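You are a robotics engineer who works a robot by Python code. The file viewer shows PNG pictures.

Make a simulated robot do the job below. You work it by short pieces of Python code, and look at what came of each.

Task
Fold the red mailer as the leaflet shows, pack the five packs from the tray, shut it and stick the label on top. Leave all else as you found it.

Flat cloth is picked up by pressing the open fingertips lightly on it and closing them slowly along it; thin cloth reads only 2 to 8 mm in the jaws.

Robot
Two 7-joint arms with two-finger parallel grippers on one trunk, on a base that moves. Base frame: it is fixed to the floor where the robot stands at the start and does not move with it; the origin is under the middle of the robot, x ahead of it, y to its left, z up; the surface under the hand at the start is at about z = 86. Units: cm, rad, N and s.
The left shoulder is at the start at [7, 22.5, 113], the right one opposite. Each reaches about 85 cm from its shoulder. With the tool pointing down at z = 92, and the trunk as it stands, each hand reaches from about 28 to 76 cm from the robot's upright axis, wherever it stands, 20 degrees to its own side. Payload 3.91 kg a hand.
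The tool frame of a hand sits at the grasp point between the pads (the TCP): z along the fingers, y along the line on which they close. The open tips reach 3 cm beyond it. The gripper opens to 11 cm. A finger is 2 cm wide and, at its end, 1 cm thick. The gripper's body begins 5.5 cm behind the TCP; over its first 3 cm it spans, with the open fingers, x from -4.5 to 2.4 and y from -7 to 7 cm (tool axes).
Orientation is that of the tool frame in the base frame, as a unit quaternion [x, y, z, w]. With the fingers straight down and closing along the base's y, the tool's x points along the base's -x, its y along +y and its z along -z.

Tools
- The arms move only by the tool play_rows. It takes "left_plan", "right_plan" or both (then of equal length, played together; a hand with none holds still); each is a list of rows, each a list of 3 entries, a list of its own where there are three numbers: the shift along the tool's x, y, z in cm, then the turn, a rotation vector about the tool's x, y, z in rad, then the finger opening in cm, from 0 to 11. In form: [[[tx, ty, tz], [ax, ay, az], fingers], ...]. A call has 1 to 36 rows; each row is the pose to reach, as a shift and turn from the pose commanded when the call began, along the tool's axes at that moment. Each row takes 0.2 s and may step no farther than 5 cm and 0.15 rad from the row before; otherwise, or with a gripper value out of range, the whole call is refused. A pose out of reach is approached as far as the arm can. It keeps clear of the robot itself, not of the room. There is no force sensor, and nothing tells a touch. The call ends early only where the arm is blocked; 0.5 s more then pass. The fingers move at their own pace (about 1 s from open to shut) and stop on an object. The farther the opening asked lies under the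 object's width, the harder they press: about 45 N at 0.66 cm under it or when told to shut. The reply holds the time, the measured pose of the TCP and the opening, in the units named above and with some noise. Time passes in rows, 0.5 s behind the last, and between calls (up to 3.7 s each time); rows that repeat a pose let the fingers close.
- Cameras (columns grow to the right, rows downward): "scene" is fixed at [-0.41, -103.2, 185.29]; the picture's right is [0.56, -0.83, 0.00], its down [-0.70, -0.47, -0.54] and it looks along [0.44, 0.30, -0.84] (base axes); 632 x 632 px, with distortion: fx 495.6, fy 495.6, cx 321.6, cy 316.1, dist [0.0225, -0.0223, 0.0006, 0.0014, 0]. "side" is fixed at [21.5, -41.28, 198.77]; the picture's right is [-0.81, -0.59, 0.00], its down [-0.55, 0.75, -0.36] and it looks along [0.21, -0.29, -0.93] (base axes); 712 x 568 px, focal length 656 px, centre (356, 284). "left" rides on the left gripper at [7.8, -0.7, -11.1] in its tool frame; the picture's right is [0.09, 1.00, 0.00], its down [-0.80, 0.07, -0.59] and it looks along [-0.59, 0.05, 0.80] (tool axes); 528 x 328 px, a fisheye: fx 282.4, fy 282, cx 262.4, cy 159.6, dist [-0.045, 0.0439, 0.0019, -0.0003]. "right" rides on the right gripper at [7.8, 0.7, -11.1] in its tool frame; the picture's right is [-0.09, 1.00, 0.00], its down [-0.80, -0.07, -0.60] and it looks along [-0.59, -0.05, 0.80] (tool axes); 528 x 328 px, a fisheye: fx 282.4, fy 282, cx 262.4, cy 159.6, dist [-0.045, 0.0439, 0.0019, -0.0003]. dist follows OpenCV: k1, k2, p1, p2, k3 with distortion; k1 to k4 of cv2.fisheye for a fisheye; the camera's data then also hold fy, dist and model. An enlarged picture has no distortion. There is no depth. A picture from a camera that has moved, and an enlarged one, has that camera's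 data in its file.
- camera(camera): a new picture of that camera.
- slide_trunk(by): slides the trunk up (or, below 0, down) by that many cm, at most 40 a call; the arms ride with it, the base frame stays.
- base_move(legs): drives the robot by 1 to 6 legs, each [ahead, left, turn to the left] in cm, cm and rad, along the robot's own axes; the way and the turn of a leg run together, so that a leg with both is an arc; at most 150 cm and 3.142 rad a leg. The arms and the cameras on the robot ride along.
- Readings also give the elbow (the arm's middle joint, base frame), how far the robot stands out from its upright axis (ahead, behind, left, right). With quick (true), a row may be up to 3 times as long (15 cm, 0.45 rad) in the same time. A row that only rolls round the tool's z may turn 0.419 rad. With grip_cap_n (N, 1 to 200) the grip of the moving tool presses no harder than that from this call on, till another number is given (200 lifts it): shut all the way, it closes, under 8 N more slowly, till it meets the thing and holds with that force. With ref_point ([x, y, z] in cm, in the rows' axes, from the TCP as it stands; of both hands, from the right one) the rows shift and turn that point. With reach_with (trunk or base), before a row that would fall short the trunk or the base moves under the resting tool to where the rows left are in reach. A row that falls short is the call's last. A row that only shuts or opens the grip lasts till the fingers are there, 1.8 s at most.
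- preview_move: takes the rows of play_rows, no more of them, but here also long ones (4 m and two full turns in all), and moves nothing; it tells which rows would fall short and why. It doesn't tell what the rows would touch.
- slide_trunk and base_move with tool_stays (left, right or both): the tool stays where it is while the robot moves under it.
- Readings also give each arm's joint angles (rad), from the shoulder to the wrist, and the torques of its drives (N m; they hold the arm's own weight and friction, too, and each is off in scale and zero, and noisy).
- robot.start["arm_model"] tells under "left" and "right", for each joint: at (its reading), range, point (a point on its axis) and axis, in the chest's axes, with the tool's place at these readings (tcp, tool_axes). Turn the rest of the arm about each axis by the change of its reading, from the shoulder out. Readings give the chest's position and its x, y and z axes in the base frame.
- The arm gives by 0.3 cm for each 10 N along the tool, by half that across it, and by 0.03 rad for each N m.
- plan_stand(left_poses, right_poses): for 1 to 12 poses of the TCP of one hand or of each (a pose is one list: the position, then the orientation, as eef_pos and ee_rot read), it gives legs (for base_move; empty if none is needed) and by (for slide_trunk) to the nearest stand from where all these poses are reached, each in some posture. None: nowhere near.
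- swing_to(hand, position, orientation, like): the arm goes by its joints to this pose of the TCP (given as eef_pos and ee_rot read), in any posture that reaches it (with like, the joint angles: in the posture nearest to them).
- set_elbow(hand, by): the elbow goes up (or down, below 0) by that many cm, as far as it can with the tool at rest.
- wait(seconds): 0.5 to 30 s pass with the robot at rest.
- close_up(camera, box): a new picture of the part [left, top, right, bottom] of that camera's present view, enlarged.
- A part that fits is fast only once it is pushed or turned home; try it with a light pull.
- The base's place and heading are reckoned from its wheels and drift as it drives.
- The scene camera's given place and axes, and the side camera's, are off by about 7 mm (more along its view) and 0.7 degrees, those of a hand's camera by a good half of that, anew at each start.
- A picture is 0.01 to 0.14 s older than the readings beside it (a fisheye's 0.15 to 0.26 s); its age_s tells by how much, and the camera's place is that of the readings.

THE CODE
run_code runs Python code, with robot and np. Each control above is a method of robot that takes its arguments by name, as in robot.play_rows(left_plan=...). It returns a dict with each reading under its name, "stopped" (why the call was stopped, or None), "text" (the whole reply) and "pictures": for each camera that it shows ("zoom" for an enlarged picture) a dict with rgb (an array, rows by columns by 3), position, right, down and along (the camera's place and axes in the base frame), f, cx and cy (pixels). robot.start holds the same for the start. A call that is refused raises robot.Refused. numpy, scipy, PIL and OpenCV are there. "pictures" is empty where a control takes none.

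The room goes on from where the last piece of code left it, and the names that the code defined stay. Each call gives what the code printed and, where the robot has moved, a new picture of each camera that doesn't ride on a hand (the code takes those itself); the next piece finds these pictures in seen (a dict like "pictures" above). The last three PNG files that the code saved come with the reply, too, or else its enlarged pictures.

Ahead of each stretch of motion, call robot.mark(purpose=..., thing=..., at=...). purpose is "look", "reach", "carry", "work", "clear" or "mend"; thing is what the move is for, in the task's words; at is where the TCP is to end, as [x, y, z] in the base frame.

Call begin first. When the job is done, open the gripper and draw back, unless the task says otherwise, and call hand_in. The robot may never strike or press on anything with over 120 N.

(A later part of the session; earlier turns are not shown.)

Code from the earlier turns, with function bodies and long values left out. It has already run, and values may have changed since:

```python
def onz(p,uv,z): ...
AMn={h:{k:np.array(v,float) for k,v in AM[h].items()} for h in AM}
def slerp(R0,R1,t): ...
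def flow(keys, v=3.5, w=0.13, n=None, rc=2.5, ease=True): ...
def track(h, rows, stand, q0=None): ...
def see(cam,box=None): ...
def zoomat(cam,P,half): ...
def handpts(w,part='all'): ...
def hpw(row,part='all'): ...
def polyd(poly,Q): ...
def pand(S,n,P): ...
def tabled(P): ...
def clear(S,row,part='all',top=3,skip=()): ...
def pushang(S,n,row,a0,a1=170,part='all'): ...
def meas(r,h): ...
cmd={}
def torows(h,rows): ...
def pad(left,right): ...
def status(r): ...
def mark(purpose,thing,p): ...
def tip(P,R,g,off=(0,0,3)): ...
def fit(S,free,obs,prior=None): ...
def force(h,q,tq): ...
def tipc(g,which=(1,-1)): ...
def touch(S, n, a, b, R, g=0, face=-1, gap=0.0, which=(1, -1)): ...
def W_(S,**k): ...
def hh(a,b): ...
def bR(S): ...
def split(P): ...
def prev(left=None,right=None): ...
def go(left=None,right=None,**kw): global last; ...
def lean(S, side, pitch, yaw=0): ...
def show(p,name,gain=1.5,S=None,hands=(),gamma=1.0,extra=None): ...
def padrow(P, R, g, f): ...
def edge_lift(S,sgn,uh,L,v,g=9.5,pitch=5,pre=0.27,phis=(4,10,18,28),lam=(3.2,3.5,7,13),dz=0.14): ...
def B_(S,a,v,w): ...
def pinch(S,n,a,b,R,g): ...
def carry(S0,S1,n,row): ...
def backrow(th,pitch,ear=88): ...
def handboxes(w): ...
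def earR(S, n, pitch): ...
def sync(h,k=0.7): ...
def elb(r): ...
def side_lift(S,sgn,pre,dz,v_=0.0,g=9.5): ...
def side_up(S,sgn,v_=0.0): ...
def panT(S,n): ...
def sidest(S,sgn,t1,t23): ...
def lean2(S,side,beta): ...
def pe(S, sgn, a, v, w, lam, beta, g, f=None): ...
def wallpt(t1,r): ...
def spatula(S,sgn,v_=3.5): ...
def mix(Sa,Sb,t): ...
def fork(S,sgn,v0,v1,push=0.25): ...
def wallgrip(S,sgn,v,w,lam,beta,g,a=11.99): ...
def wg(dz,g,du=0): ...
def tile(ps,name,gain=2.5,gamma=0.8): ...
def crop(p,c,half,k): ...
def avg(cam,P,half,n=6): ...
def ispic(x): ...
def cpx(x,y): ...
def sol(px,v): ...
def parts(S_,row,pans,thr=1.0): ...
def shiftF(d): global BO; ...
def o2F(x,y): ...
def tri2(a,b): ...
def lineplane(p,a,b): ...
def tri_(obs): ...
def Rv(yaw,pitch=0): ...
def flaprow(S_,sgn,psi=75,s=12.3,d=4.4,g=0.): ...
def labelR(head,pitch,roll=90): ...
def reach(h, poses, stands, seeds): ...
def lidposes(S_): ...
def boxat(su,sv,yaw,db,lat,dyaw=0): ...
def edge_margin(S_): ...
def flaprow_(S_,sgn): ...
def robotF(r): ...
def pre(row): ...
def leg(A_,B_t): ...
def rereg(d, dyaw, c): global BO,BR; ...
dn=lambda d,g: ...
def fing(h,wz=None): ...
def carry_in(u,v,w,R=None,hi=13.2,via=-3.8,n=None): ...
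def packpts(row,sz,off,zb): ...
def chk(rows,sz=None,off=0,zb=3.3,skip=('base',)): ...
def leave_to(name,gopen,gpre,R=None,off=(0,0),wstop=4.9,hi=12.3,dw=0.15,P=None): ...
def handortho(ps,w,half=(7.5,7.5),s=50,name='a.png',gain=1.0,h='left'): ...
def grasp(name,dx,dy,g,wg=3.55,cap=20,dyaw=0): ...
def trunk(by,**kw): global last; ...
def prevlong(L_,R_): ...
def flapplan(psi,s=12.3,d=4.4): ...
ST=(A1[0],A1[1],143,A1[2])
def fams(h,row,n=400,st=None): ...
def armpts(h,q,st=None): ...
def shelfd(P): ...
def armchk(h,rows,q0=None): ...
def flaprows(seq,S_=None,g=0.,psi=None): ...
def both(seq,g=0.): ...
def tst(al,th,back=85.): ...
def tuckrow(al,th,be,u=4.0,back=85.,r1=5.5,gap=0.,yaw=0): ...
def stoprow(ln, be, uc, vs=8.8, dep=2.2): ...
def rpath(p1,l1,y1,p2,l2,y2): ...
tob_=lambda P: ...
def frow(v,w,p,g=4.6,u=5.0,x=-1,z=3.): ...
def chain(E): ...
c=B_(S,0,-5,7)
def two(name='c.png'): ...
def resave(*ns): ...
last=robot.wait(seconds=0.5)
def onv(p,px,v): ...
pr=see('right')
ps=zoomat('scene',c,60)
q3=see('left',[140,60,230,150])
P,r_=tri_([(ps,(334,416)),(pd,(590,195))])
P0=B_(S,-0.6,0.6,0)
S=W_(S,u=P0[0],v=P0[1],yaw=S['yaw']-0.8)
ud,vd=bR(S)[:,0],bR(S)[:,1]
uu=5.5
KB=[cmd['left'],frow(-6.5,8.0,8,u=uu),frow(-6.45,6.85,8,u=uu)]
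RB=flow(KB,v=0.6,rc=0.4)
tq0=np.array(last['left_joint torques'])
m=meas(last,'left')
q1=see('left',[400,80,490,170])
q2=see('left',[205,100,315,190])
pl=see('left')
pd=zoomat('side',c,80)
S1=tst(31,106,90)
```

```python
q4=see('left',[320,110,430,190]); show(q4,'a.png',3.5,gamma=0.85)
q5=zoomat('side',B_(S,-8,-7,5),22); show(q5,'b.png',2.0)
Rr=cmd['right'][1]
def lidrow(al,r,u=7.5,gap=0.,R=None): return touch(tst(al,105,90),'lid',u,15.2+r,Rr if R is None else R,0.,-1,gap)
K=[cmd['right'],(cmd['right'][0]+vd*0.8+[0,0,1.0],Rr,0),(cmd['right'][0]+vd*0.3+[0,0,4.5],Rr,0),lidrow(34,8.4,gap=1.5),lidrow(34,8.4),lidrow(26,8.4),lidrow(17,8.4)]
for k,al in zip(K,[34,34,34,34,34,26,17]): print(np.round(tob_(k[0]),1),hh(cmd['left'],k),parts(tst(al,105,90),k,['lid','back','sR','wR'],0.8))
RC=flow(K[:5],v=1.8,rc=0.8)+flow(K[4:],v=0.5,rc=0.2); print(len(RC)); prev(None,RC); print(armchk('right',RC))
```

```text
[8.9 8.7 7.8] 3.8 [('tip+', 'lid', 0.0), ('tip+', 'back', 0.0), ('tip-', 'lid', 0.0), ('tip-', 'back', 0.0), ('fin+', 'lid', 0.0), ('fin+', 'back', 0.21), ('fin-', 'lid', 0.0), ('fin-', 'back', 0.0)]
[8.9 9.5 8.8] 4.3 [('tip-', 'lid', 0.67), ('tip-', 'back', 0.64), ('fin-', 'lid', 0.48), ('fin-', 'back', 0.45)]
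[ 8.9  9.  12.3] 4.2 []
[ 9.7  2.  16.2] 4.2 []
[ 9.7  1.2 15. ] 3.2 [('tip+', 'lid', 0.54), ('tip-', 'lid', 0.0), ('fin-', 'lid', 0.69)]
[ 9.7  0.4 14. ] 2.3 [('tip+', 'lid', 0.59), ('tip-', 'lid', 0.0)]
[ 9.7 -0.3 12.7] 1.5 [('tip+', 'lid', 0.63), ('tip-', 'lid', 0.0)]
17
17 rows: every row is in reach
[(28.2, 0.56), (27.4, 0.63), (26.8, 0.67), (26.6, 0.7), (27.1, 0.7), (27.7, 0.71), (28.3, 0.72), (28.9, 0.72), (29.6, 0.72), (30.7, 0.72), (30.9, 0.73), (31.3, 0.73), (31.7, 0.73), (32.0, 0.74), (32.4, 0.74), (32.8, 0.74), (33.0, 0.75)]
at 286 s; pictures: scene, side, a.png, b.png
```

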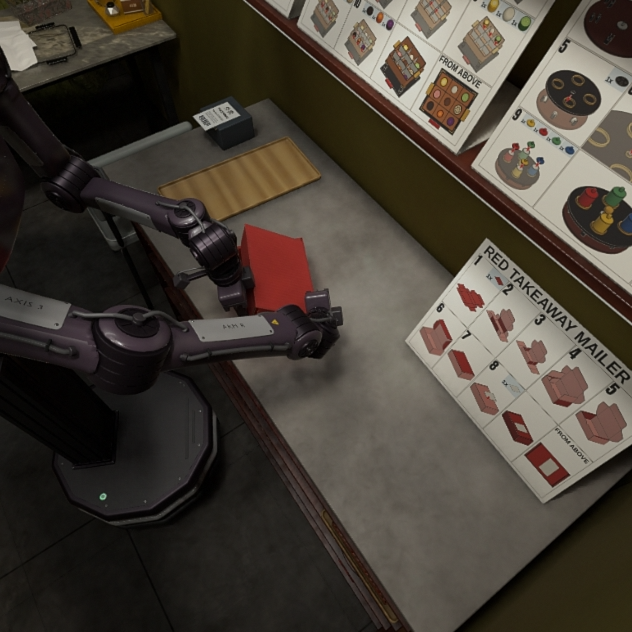

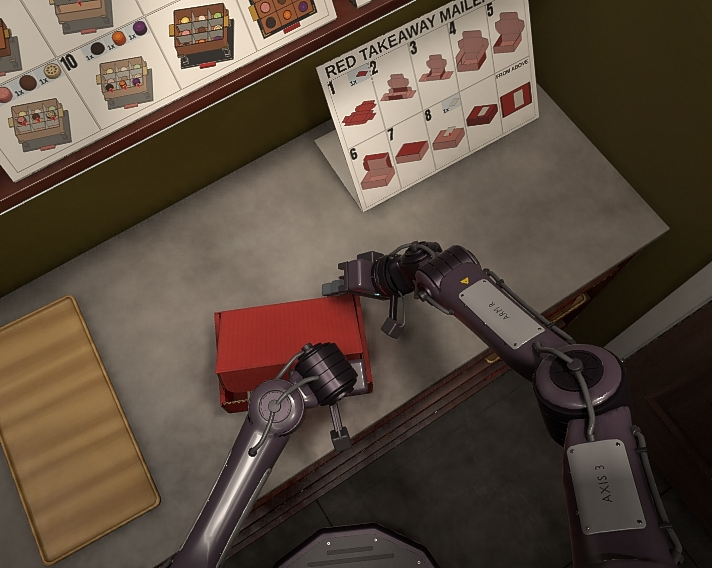

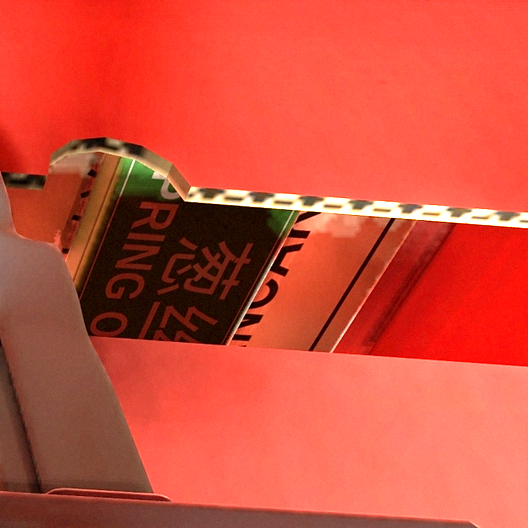

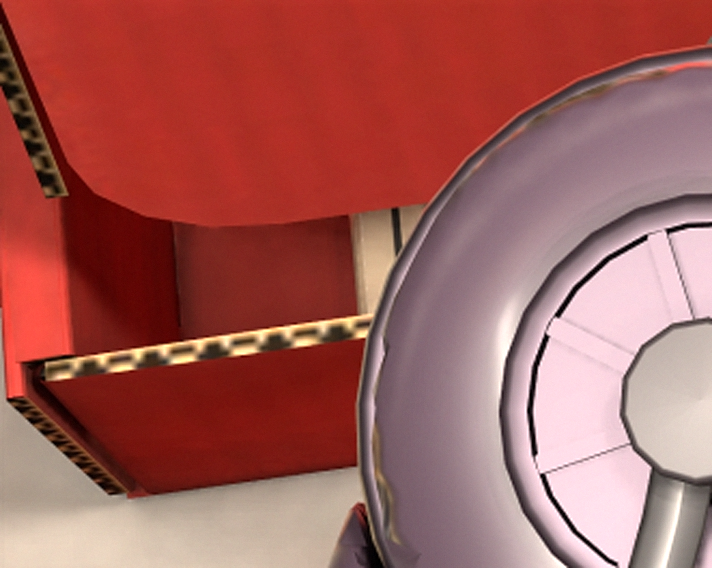

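```python
import types
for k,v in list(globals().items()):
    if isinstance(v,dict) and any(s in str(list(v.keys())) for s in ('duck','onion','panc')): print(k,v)
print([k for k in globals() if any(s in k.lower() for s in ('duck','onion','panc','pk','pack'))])
print(np.round(tob_(q4['position']),1))
for nm,px in [('notch',(105,152)),('notch2',(125,157))]: print(nm,np.round(onv(q4,px,-7.9),2))
for w_ in (4,5,6):
    print(w_,[np.round(tob_(onz(q4,px,w_))[:2],1).tolist() for px in [(123,158),(75,300),(297,212),(227,343),(415,220),(333,350)]])
```

```text
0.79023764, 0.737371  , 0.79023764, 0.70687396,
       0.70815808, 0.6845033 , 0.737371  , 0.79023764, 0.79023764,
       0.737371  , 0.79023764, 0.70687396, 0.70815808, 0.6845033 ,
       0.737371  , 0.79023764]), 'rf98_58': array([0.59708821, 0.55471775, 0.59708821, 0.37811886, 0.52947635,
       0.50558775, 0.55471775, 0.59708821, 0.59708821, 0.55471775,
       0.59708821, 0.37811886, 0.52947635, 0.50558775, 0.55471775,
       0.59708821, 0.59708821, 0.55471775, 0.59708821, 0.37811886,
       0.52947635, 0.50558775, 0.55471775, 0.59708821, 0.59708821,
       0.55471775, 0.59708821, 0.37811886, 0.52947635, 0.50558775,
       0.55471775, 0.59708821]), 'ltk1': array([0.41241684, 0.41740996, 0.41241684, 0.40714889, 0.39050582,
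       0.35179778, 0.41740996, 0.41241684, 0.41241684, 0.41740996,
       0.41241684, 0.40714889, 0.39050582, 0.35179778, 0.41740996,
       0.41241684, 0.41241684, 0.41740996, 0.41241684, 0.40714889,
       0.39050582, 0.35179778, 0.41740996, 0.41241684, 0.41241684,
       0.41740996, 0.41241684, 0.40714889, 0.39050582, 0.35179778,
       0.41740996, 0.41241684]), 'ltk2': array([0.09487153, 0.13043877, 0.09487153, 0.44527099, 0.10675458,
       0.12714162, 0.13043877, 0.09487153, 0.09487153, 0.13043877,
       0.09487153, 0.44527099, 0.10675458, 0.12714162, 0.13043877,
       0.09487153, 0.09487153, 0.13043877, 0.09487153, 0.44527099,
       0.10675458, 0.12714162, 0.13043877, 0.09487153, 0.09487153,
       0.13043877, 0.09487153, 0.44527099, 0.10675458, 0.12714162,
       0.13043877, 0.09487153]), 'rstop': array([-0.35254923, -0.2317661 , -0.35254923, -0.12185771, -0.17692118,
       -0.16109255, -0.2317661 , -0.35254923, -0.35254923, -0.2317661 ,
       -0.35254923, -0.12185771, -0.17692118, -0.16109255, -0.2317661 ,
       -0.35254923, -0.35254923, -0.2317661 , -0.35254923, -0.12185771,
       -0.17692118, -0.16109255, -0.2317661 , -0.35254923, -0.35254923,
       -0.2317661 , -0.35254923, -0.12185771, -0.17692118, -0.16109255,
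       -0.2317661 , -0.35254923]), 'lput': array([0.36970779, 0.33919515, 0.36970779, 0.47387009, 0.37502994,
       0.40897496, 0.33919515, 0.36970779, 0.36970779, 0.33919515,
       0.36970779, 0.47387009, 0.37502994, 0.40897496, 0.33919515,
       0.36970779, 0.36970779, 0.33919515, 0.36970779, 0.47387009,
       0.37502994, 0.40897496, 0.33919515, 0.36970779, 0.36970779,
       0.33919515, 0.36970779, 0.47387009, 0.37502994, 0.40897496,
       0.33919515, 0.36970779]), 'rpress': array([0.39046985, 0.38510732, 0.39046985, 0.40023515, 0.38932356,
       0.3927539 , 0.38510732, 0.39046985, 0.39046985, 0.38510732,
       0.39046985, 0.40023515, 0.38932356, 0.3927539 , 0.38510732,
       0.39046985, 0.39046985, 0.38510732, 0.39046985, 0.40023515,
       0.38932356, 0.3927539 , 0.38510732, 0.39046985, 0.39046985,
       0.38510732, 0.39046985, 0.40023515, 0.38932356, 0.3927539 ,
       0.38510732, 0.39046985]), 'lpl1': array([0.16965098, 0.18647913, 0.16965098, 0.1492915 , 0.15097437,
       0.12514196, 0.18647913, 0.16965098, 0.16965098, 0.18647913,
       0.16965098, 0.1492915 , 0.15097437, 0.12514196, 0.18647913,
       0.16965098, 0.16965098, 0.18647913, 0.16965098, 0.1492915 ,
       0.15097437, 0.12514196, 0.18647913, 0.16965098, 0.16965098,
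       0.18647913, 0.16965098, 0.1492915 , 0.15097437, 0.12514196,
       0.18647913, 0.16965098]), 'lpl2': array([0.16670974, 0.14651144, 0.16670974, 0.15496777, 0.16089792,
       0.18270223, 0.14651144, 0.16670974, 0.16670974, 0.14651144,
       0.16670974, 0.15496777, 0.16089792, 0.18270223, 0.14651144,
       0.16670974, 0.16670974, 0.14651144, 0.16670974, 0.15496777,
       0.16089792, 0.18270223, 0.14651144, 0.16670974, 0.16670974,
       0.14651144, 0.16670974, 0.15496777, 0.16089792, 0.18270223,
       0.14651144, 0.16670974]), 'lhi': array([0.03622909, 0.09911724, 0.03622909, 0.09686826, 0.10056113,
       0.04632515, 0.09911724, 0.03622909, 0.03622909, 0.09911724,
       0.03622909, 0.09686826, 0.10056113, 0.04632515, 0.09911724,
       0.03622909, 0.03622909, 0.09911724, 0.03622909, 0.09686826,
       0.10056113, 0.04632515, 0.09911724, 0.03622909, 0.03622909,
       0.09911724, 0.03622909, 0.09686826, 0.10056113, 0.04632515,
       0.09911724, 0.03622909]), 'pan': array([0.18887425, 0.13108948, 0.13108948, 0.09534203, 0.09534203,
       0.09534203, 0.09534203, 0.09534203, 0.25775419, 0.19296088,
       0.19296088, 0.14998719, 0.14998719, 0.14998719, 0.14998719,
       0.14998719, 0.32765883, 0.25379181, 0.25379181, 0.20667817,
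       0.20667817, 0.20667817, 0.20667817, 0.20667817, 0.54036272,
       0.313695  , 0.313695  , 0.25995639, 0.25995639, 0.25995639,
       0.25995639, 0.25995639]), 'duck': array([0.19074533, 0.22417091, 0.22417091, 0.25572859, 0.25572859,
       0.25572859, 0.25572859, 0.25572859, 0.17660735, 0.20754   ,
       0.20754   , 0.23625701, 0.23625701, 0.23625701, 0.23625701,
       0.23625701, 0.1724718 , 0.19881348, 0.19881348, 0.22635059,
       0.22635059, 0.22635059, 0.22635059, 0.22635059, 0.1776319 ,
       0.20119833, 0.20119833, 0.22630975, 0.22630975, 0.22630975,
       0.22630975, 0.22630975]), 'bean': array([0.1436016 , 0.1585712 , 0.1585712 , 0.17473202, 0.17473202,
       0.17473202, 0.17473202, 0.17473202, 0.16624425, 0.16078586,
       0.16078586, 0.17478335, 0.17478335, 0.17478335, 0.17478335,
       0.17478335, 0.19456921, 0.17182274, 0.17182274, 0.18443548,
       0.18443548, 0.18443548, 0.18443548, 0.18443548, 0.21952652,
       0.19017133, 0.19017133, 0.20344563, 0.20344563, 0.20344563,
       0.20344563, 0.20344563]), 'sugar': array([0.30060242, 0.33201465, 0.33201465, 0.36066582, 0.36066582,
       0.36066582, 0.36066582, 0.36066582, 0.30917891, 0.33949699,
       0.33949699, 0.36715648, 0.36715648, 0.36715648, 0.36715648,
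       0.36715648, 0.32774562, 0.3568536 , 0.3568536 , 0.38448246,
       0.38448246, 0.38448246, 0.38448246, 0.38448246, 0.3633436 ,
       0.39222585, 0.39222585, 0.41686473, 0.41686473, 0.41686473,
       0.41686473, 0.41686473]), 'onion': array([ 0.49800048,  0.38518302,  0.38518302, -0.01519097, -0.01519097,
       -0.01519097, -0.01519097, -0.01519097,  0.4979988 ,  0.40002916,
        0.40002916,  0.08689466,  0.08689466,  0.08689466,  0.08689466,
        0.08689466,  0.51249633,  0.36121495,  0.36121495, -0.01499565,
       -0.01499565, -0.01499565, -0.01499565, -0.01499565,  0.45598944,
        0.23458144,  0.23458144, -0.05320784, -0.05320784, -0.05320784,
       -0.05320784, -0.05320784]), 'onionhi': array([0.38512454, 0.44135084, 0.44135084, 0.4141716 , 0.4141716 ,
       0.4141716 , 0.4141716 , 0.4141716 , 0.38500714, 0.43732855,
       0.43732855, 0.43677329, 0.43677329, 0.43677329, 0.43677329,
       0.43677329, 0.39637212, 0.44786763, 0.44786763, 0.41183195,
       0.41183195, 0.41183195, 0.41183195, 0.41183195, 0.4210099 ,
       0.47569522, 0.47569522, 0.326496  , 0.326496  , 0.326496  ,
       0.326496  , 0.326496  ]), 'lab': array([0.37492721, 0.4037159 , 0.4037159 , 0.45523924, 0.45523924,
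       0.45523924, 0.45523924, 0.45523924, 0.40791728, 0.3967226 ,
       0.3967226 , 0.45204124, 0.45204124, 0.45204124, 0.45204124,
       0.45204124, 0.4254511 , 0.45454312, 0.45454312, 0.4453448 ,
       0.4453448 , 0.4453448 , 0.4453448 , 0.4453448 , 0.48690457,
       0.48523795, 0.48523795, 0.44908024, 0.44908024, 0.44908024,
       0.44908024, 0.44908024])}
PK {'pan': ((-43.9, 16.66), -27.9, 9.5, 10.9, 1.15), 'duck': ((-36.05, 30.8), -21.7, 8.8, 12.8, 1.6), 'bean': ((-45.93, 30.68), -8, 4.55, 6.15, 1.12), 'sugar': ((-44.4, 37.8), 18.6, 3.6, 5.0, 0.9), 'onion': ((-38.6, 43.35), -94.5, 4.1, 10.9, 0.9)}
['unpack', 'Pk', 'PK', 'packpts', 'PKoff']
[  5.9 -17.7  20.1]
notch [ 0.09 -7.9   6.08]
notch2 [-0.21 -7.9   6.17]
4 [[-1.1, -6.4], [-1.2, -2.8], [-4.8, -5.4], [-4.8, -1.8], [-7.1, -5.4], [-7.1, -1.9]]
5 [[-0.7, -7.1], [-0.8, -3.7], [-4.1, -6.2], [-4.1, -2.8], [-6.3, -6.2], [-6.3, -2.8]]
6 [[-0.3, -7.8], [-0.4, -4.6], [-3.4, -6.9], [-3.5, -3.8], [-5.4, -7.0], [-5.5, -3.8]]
at 286 s; pictures: none, as the robot has not moved
```

```python
rr,ur_=7.7,8.4
K=[cmd['right'],(cmd['right'][0]+vd*0.9+[0,0,1.0],Rr,0),(cmd['right'][0]+vd*0.3+[0,0,4.5],Rr,0),lidrow(34,rr,ur_,gap=1.5),lidrow(34,rr,ur_),lidrow(25,rr,ur_),lidrow(16,rr,ur_)]
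print([hh(cmd['left'],k) for k in K])
RC=flow(K[:5],v=1.8,rc=0.8)+flow(K[4:],v=0.5,rc=0.2)
assert min(hh(cmd['left'],k) for k in K)>2
mark('work','red mailer: press the lid down, front flap inside',K[-1][0])
tqr=np.array([15.7,-0.9,4.65,-0.6,1.2,0.4,0.05])
go(None,RC)
pl=see('left'); pr=see('right'); ps=zoomat('scene',c,60); pd=zoomat('side',c,80)
show(pl,'c1.png',1.5); show(pr,'c2.png',1.3); two(); show(ps,'a.png',1.3); show(pd,'b.png',1.3); resave('c.png')
```

```text
[3.8, 4.4, 4.2, 4.8, 3.8, 2.9, 2.2]
t 290.2 stopped None
  left at [-6.63 -3.5  10.17] err [-0.19 -0.34  0.49] rot [-0.  -0.1 -0. ] g 4.58 q [0.19, -0.02, -0.55, 1.51, -0.49, -1.56, 1.09] tq [8.7, -2.7, 0.9, 5.2, 0.5, 0.8, -0.1]
  right at [ 2.51  0.2  12.53] err [-0.09  0.15  0.14] rot [ 0.4 -0.3 -0.2] g 0.01 q [1.23, 0.64, -1.93, 1.36, -0.26, 0.32, 2.39] tq [11.2, -0.9, 5.3, 2.6, 0.4, 0.8, 0.0]
at 290 s; pictures: scene, side, a.png, b.png, c.png
```

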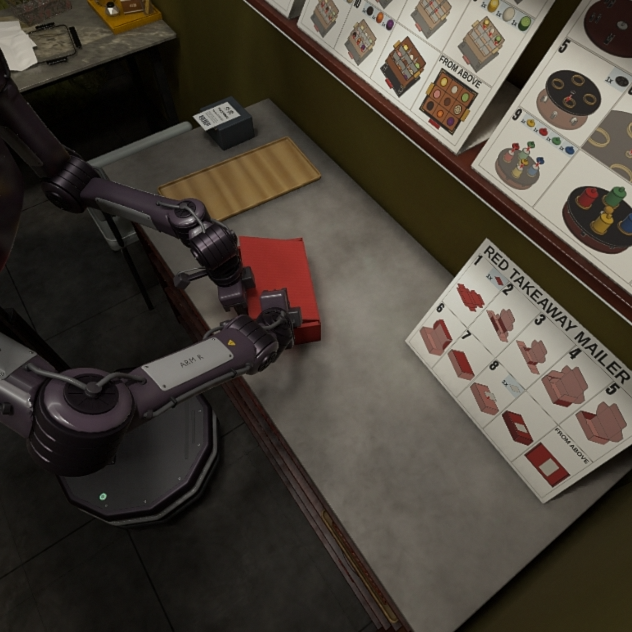

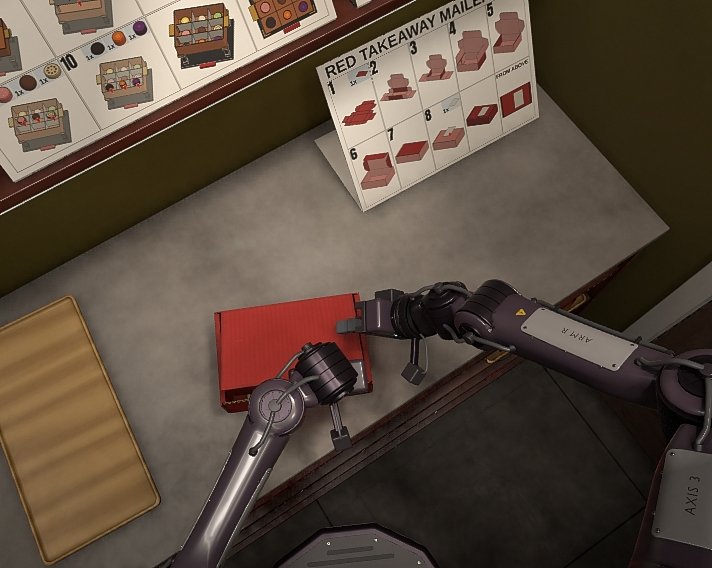

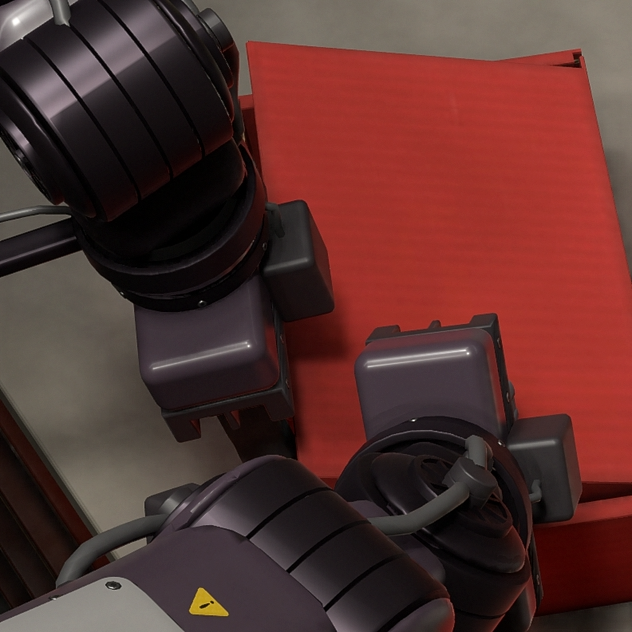

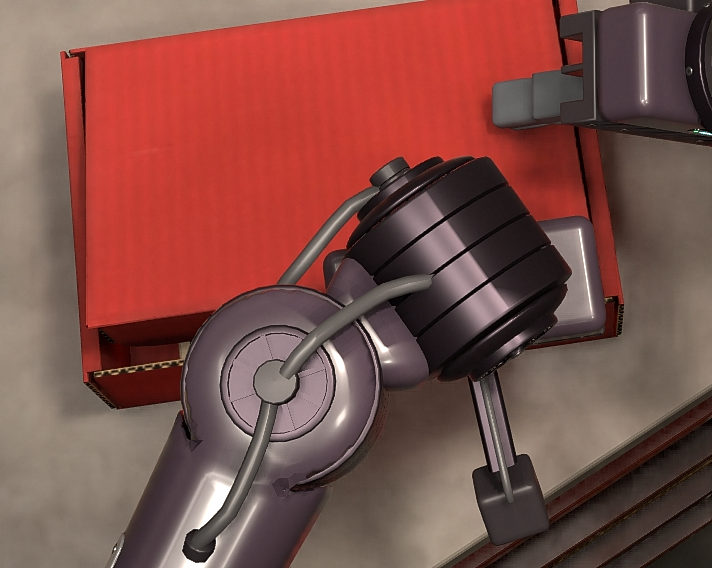

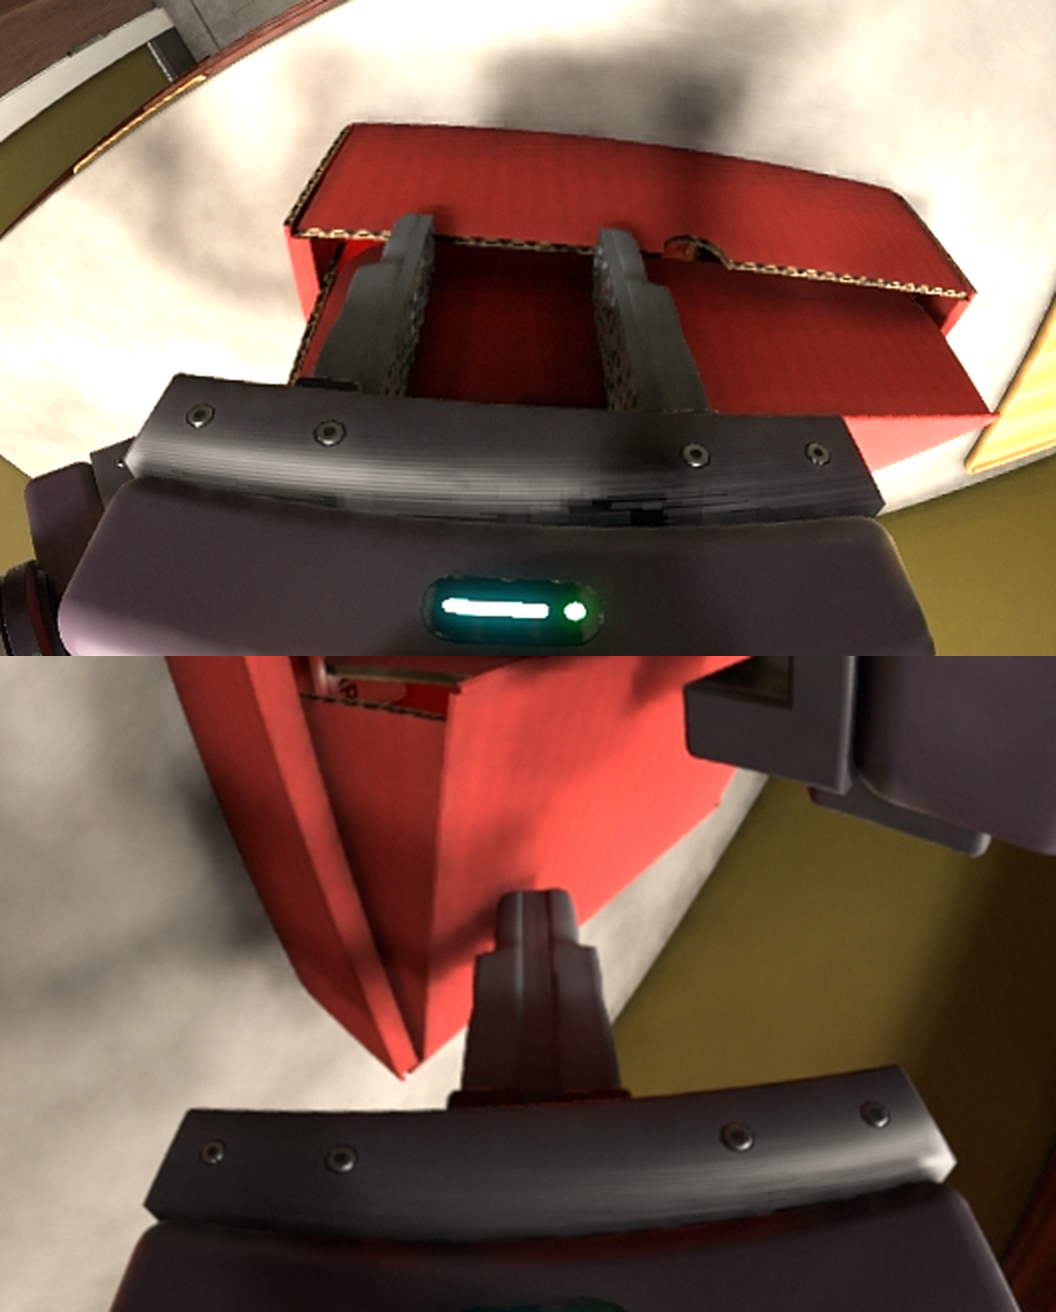

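```python
pa=zoomat('scene',[-60,38,7],45); show(pa,'a.png',1.2)
pb=see('side',[425,70,545,165]); show(pb,'b.png',1.2)
pc=see('scene',[465,375,580,495]); show(pc,'c.png',1.2)
print(ST)
```

```text
(np.float64(-36.93032286442056), np.float64(-37.23901138430891), 143, np.float64(-41.006687746293935))
at 290 s; pictures: a.png, b.png, c.png
```

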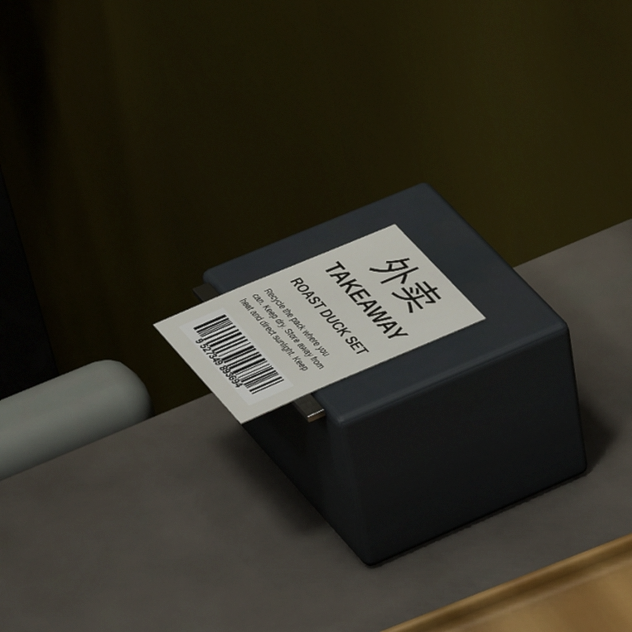

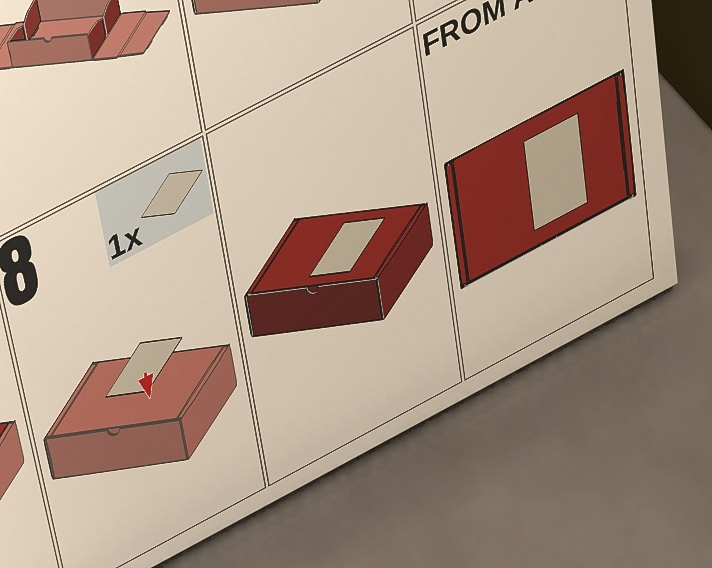

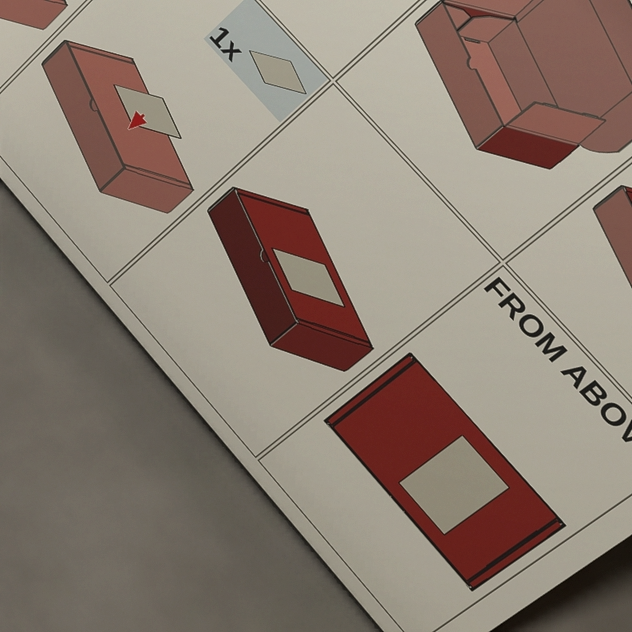

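```python
LE=np.array([-61.25,32.5,7.05]); hd=76.6; ld=np.array([np.cos(np.radians(hd)),np.sin(np.radians(hd)),0])
for roll in (90,-90):
    Rl=labelR(hd,86,roll); print('roll',roll,'tool x',np.round(Rl[:,0],2),'y',np.round(Rl[:,1],2))
    pre=tip(LE-ld*6+[0,0,1.0],Rl,4.); gr=tip(LE+ld*1.6,Rl,4.)
    Rp=labelR(90+S['yaw'],80,roll); pl_=tip(B_(S,2,-4.1,9.0),Rp,0)
    K=[cmd['left'],frow(-9.0,8.6,10,u=5.3),frow(-13,14,20,u=0),(np.array([-45,8,17.]),slerp(lean(S,0,30),Rl,0.6),4.),tip(LE-ld*10+[0,0,3],Rl,4.),pre,gr]
    R_=flow(K,v=4,rc=3); tr=track('left',R_,ST,last['left_joint angles'])
    print(len(R_),[round(float(t_[2]),2) for t_ in tr]); print(np.round(tr[-1][0],2), 'err',max(t_[1] for t_ in tr))
    P,Ax,T=armpts('left',tr[-1][0]); print(np.round(P,0))
    K2=[gr,(gr[0]+[0,-3,8],Rl,0),(pl_[0]+[-8,-3,8],Rp,0),pl_]
    R2=flow(K2,v=4,rc=3); tr2=track('left',R2,ST,tr[-1][0]); print([round(float(t_[2]),2) for t_ in tr2]); print(np.round(tr2[-1][0],2))
    P,Ax,T=armpts('left',tr2[-1][0]); print(np.round(P,0))
    prevlong(R_[2::3]+[gr],None)
print(AMn['left']['range'])
```

```text
roll 90 tool x [-0.97  0.23 -0.  ] y [0.02 0.07 1.  ]
24 [0.41, 0.41, 0.41, 0.42, 0.41, 0.36, 0.3, 0.25, 0.22, 0.21, 0.22, 0.24, 0.15, 0.07, 0.02, 0.02, 0.02, 0.02, 0.02, 0.02, 0.02, 0.02, 0.02, 0.02]
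[ 0.73  0.7  -2.55  0.91 -1.39 -1.86  2.98] err 6.683639382191082
[[-44. -22.  57.]
 [-50. -17.  57.]
 [-51. -10.  52.]
 [-54.   6.  38.]
 [-55.   9.  10.]
 [-63.   8.   8.]
 [-62.  13.   9.]]
[0.02, 0.02, 0.02, 0.02, 0.02, 0.02, 0.02, 0.02, 0.02, 0.02, 0.02, 0.02, 0.02, 0.02, 0.02, 0.02, 0.02, 0.05, 0.11, 0.16, 0.14, 0.09]
[ 1.12 -0.08 -2.48  1.35 -0.77 -1.67  1.68]
[[-44. -22.  57.]
 [-50. -17.  57.]
 [-44. -12.  53.]
 [-30.   0.  43.]
 [-18. -14.  20.]
 [-20. -15.  13.]
 [-17. -11.  12.]]
left hand would fall short: row 6, 7, 8, 9 (row 6: joint 3, 6 at its end (1 is at the shoulder); short by 9.5 cm and 0.262 rad; another posture of the arm reaches the last pose; with reach_with the robot looks for a place from which the rows are in reach)
roll -90 tool x [ 0.97 -0.23 -0.  ] y [-0.02 -0.07 -1.  ]
26 [0.41, 0.41, 0.41, 0.42, 0.39, 0.31, 0.25, 0.2, 0.19, 0.19, 0.21, 0.25, 0.28, 0.18, 0.11, 0.06, 0.06, 0.06, 0.11, 0.16, 0.22, 0.17, 0.23, 0.29, 0.35, 0.4]
[-0.41  0.59  0.01  1.    0.64  0.46  2.6 ] err 0.001614935054631973
[[-44. -22.  57.]
 [-50. -17.  57.]
 [-55. -16.  50.]
 [-68. -12.  33.]
 [-65.   6.  11.]
 [-66.  13.   9.]
 [-65.  18.   8.]]
[0.44, 0.5, 0.42, 0.37, 0.35, 0.33, 0.32, 0.31, 0.31, 0.32, 0.33, 0.36, 0.38, 0.42, 0.46, 0.5, 0.53, 0.49, 0.44, 0.41, 0.36, 0.32]
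[-0.24 -0.08 -0.66  1.36  0.72  0.22  1.64]
[[-44. -22.  57.]
 [-50. -17.  57.]
 [-51. -19.  48.]
 [-51. -24.  27.]
 [-25. -20.  16.]
 [-20. -15.  13.]
 [-17. -11.  12.]]
every row is in reach
[[-1.15192  2.96706]
 [-0.40143  2.56563]
 [-2.56563  2.56563]
 [ 0.03491  2.51327]
 [-1.46608  1.46608]
 [-2.00713  2.00713]
 [-3.00197  3.00197]]
at 290 s; pictures: scene, side
```

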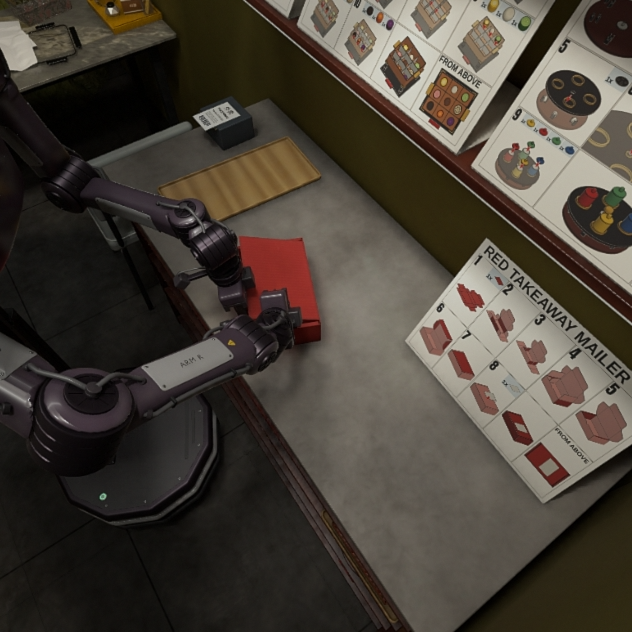

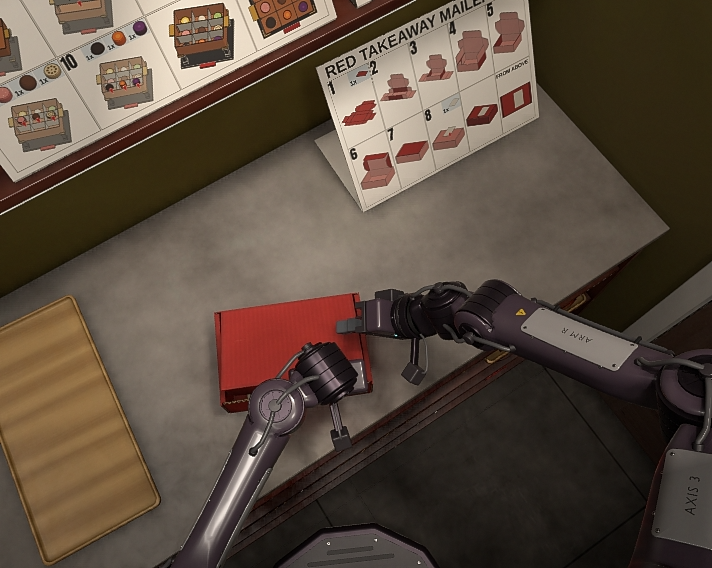

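```python
roll=-90; Rl=labelR(hd,86,roll); h0=90+S['yaw']
pre=tip(LE-ld*6.5+[0,0,0.6],Rl,4.)
best=[]
for (p1_,r1_),(p2_,r2_,hh2) in [((25,-5),(65,-40,75)),((30,0),(70,-30,80)),((35,-10),(75,-55,75)),((35,0),(75,-35,70)),((30,-20),(70,-65,80)),((40,-15),(80,-50,85))]:
    K=[cmd['left'],frow(-9.0,8.6,10,u=5.3),(B_(S,-3,-16,17),labelR(h0+5,p1_,r1_),4.4),(np.array([-48,13,15.]),labelR(hh2,p2_,r2_),4.),tip(LE-ld*10+[1,0,2.5],Rl,4.),pre]
    R_=flow(K,v=4,rc=3); tr=track('left',R_,ST,last['left_joint angles'])
    print((p1_,r1_,p2_,r2_,hh2),len(R_),[round(float(t_[2]),2) for t_ in tr],np.round(tr[-1][0],1))
    best.append((min(t_[2] for t_ in tr),K))
```

```text
(25, -5, 65, -40, 75) 24 [0.41, 0.42, 0.43, 0.44, 0.38, 0.3, 0.24, 0.22, 0.16, 0.04, 0.02, 0.05, 0.02, 0.04, 0.06, 0.1, 0.13, 0.16, 0.19, 0.24, 0.31, 0.26, 0.24, 0.28] [-0.6  0.6 -0.1  1.2  0.9  0.4  2.7]
(30, 0, 70, -30, 80) 25 [0.41, 0.43, 0.45, 0.48, 0.37, 0.3, 0.25, 0.2, 0.02, 0.02, 0.02, 0.02, 0.02, 0.02, 0.02, 0.02, 0.03, 0.05, 0.08, 0.13, 0.17, 0.21, 0.21, 0.15, 0.18] [-0.6  0.7 -0.2  1.1  1.   0.3  2.8]
(35, -10, 75, -55, 75) 24 [0.41, 0.44, 0.47, 0.5, 0.47, 0.38, 0.31, 0.27, 0.02, 0.02, 0.02, 0.02, 0.02, 0.02, 0.02, 0.02, 0.06, 0.11, 0.15, 0.21, 0.26, 0.29, 0.24, 0.26] [-0.6  0.6 -0.1  1.2  0.9  0.4  2.7]
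(35, 0, 75, -35, 70) 25 [0.41, 0.44, 0.47, 0.5, 0.41, 0.33, 0.28, 0.12, 0.02, 0.02, 0.02, 0.02, 0.02, 0.02, 0.02, 0.02, 0.03, 0.08, 0.12, 0.18, 0.24, 0.3, 0.28, 0.25, 0.28] [-0.6  0.6 -0.1  1.2  0.9  0.4  2.7]
(30, -20, 70, -65, 80) 24 [0.41, 0.44, 0.45, 0.47, 0.49, 0.41, 0.34, 0.28, 0.25, 0.04, 0.02, 0.02, 0.02, 0.02, 0.02, 0.03, 0.09, 0.15, 0.19, 0.25, 0.3, 0.29, 0.26, 0.29] [-0.6  0.6 -0.1  1.2  0.9  0.4  2.7]
(40, -15, 80, -50, 85) 25 [0.41, 0.45, 0.48, 0.52, 0.52, 0.44, 0.38, 0.33, 0.26, 0.05, 0.02, 0.02, 0.02, 0.02, 0.02, 0.02, 0.02, 0.02, 0.03, 0.09, 0.17, 0.21, 0.24, 0.22, 0.24] [-0.6  0.6 -0.2  1.2  0.9  0.4  2.8]
at 290 s; pictures: none, as the robot has not moved
```

```python
K=best[0][1]; R_=flow(K,v=4,rc=3); tr=track('left',R_,ST,last['left_joint angles'])
for r_,t_ in list(zip(R_,tr))[::2]: print(np.round(r_[0],0),np.round(t_[0],2))
for (a,b) in [(((-8,-12,16),(20,-10)),((-45,20,16),(55,-55,65))),(((-8,-11,15),(15,-5)),((-45,18,14),(45,-50,70))),(((-10,-10,14),(20,-15)),((-47,22,15),(65,-70,65))),(((-10,-10,14),(12,-10)),((-47,20,14),(50,-60,60)))]:
    K=[cmd['left'],frow(-9.0,8.6,10,u=5.3),(B_(S,*a[0]),labelR(h0+3,*a[1]),4.4),(np.array(b[0],float),labelR(b[1][2],*b[1][:2]),4.),tip(LE-ld*9+[1.5,0,2.5],labelR(73,82,-87),4.),pre]
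    R_=flow(K,v=4,rc=3); tr=track('left',R_,ST,last['left_joint angles'])
    print(a,b,len(R_),[round(float(t_[2]),2) for t_ in tr],np.round(tr[-1][0],1))
```

```text
[-8. -4. 11.] [ 0.16  0.01 -0.59  1.58 -0.48 -1.58  1.11]
[-13.  -5.  14.] [ 0.06  0.22 -0.69  1.88 -0.34 -1.58  1.18]
[-19.  -4.  17.] [ 0.05  0.54 -0.83  2.14 -0.23 -1.53  1.4 ]
[-25.  -0.  17.] [ 0.38  0.98 -1.32  2.27  0.07 -1.36  1.74]
[-31.   3.  16.] [ 0.88  1.02 -2.23  2.25  1.23 -1.19  1.31]
[-38.   7.  16.] [ 0.61  1.17 -2.09  2.2   1.42 -0.9   1.33]
[-44.  11.  15.] [ 0.18  1.28 -1.7   2.08  1.43 -0.69  1.55]
[-50.  14.  14.] [-0.21  1.3  -1.32  1.93  1.42 -0.54  1.86]
[-54.  16.  13.] [-0.45  1.24 -1.08  1.76  1.4  -0.38  2.19]
[-57.  17.  12.] [-0.63  1.12 -0.81  1.57  1.35 -0.21  2.48]
[-61.  19.  11.] [-0.72  0.94 -0.55  1.39  1.27 -0.01  2.72]
[-63.  21.   9.] [-0.69  0.76 -0.34  1.22  1.13  0.2   2.85]
((-8, -12, 16), (20, -10)) ((-45, 20, 16), (55, -55, 65)) 23 [0.41, 0.42, 0.43, 0.44, 0.47, 0.43, 0.37, 0.32, 0.3, 0.3, 0.31, 0.33, 0.37, 0.38, 0.37, 0.34, 0.34, 0.35, 0.37, 0.4, 0.44, 0.5, 0.56] [-0.5  0.2  0.7  1.3 -0.1  0.6  2. ]
((-8, -11, 15), (15, -5)) ((-45, 18, 14), (45, -50, 70)) 25 [0.41, 0.41, 0.41, 0.41, 0.41, 0.45, 0.45, 0.4, 0.37, 0.35, 0.34, 0.34, 0.36, 0.38, 0.41, 0.43, 0.4, 0.39, 0.39, 0.41, 0.43, 0.47, 0.48, 0.49, 0.51] [-0.5  0.1  0.8  1.3 -0.3  0.6  1.8]
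((-10, -10, 14), (20, -15)) ((-47, 22, 15), (65, -70, 65)) 24 [0.41, 0.43, 0.45, 0.48, 0.51, 0.54, 0.48, 0.43, 0.4, 0.38, 0.38, 0.38, 0.4, 0.43, 0.43, 0.43, 0.43, 0.43, 0.42, 0.42, 0.43, 0.46, 0.51, 0.55] [-0.5  0.2  0.7  1.3 -0.1  0.6  1.9]
((-10, -10, 14), (12, -10)) ((-47, 20, 14), (50, -60, 60)) 24 [0.41, 0.41, 0.41, 0.4, 0.4, 0.4, 0.49, 0.46, 0.42, 0.35, 0.35, 0.37, 0.38, 0.42, 0.43, 0.42, 0.43, 0.42, 0.41, 0.41, 0.41, 0.41, 0.44, 0.47] [-0.4  0.1  0.9  1.3 -0.4  0.6  1.7]
at 290 s; pictures: none, as the robot has not moved
```

```python
L0=[frow(-7.0,7.6,8,u=5.5),frow(-8.3,8.4,9,u=5.4)]
K=[L0[-1],frow(-11,11,11,u=3.5),(B_(S,-10,-11,14.5),labelR(h0+3,20,-15),4.4),(np.array([-47,22,15.]),labelR(65,65,-70),4.),tip(LE-ld*9+[1.5,0,2.5],labelR(73,82,-87),4.),pre]
RL=L0+flow(K,v=3.8,rc=2.5)
KR=[cmd['right'],lidrow(8,rr,ur_),lidrow(0,rr,ur_),lidrow(-4.5,rr,ur_)]
hov=lidrow(0,6.5,9.0,gap=5.)
RR=[cmd['right']]*2+flow(KR,v=0.42,rc=0.2); RR+=[RR[-1]]+flow([RR[-1],lidrow(0,rr,ur_,gap=1.5),hov],v=1.2,rc=0.5)
print(len(RL),len(RR)); prev(RL,RR)
tr=track('left',RL,ST,last['left_joint angles']); print(armchk('left',RL))
for i in range(0,len(RL),2): print(i,np.round(RL[i][0],0),clear(tst(18 if i<8 else 0,103,90),RL[i],top=2),hh(RL[i],RR[min(i,len(RR)-1)]),np.round(armpts('left',tr[i][0])[0][3:6],0).tolist())
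```

```text
26 18
26 rows: every row is in reach
[(30.3, 0.37), (31.2, 0.39), (31.8, 0.38), (31.9, 0.37), (31.2, 0.4), (30.4, 0.44), (29.5, 0.48), (28.7, 0.49), (28.7, 0.44), (29.1, 0.4), (29.5, 0.37), (30.0, 0.35), (30.5, 0.35), (31.0, 0.37), (31.6, 0.39), (32.2, 0.42), (32.7, 0.4), (33.1, 0.41), (33.7, 0.42), (35.4, 0.41), (37.9, 0.4), (40.1, 0.4), (42.3, 0.42), (44.3, 0.44), (45.7, 0.5), (46.6, 0.57)]
0 [-7. -4. 10.] [('tuck', 0.0), ('front', 0.34)] 2.8 [[-43.0, -13.0, 28.0], [-16.0, -4.0, 29.0], [-8.0, -6.0, 29.0]]
2 [-10.  -5.  13.] [('tuck', 2.79), ('front', 3.25)] 5.1 [[-46.0, -14.0, 27.0], [-19.0, -6.0, 31.0], [-12.0, -8.0, 32.0]]
4 [-14.  -3.  14.] [('tuck', 3.27), ('lid', 3.47)] 8.7 [[-51.0, -14.0, 27.0], [-24.0, -6.0, 31.0], [-16.0, -6.0, 33.0]]
6 [-18.   1.  14.] [('tuck', 2.05), ('lid', 2.16)] 13.0 [[-55.0, -14.0, 27.0], [-29.0, -4.0, 31.0], [-21.0, -3.0, 33.0]]
8 [-22.   5.  15.] [('front', 5.02), ('lid', 5.12)] 18.9 [[-59.0, -15.0, 28.0], [-34.0, -2.0, 31.0], [-27.0, -1.0, 32.0]]
10 [-27.   9.  15.] [('wL', 5.88), ('sL', 5.91)] 24.3 [[-64.0, -18.0, 30.0], [-41.0, -2.0, 31.0], [-34.0, 1.0, 31.0]]
12 [-32.  12.  15.] [('wL', 10.26), ('sL', 10.33)] 29.9 [[-67.0, -21.0, 32.0], [-46.0, -2.0, 30.0], [-40.0, 2.0, 29.0]]
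14 [-37.  15.  15.] [('table', 10.77), ('sL', 16.29)] 35.7 [[-69.0, -23.0, 34.0], [-51.0, -1.0, 29.0], [-45.0, 3.0, 27.0]]
16 [-42.  18.  15.] [('table', 10.86), ('wL', 20.77)] 39.3 [[-69.0, -25.0, 34.0], [-55.0, -1.0, 27.0], [-50.0, 5.0, 25.0]]
18 [-46.  21.  15.] [('table', 10.98), ('wL', 23.17)] 43.0 [[-67.0, -26.0, 34.0], [-58.0, -0.0, 26.0], [-54.0, 6.0, 23.0]]
20 [-52.  22.  13.] [('table', 9.41), ('wL', 27.21)] 47.9 [[-67.0, -27.0, 34.0], [-62.0, -1.0, 23.0], [-59.0, 5.0, 20.0]]
22 [-58.  21.  11.] [('table', 6.93), ('wL', 31.62)] 52.9 [[-66.0, -27.0, 34.0], [-66.0, -3.0, 20.0], [-64.0, 4.0, 16.0]]
24 [-63.  22.   9.] [('table', 4.41), ('wL', 34.99)] 56.8 [[-65.0, -26.0, 32.0], [-68.0, -3.0, 16.0], [-68.0, 4.0, 12.0]]
at 290 s; pictures: scene, side
```

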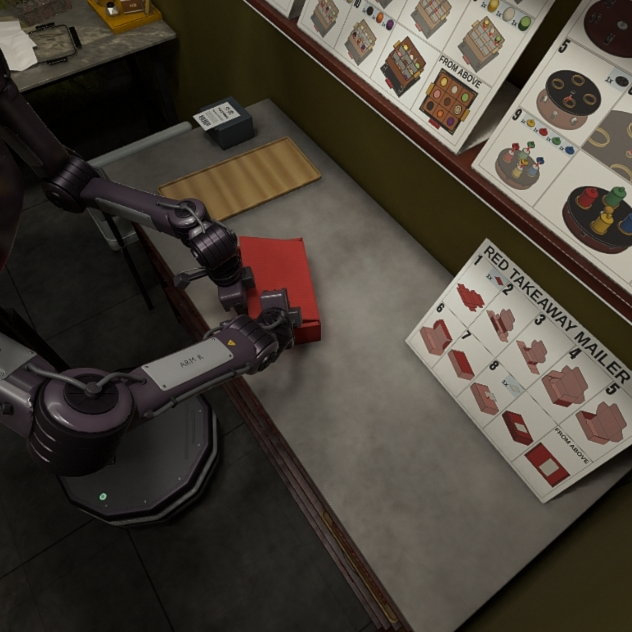

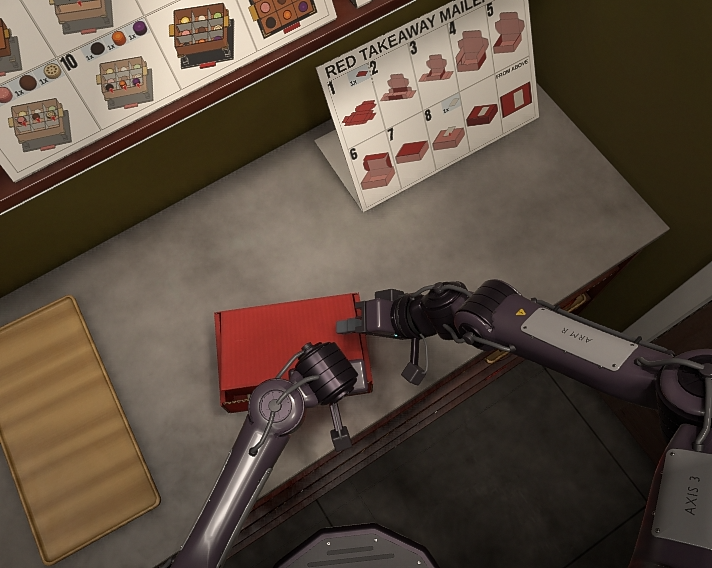

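```python
RR=[cmd['right']]*2+flow(KR,v=0.42,rc=0.2)
kA=(B_(S,-1,-12.5,14.3),labelR(h0+1,14,-5),4.5)
RL=L0+flow([L0[-1],frow(-11,10.8,11,u=3.8),kA],n=len(RR)-2,rc=1.5)
mark('work','red mailer: shut the lid',KR[-1][0])
go(RL,RR)
pl=see('left'); pr=see('right'); c=B_(S,0,-1,7); ps=zoomat('scene',c,60); pd=zoomat('side',c,80)
show(pl,'c1.png',1.5); show(pr,'c2.png',1.3); two(); show(ps,'a.png',1.3); show(pd,'b.png',1.3); resave('c.png')
```

```text
t 293.5 stopped None
  left at [-14.46  -2.77  14.2 ] err [-0.04 -0.03 -0.1 ] rot [ 0.1  0.2 -0.3] g 4.58 q [-0.04, 0.16, -0.5, 1.91, -0.47, -1.6, 1.13] tq [7.7, -2.2, 0.7, 8.8, 0.4, -0.0, -0.0]
  right at [ 2.25 -0.36 11.14] err [0.06 0.11 1.75] rot [1.8 0.9 0. ] g 0.01 q [1.17, 0.62, -1.92, 1.31, -0.22, 0.36, 2.36] tq [2.0, -0.0, -4.0, -1.4, -3.9, -2.2, -0.1]
at 294 s; pictures: scene, side, a.png, b.png, c.png
```

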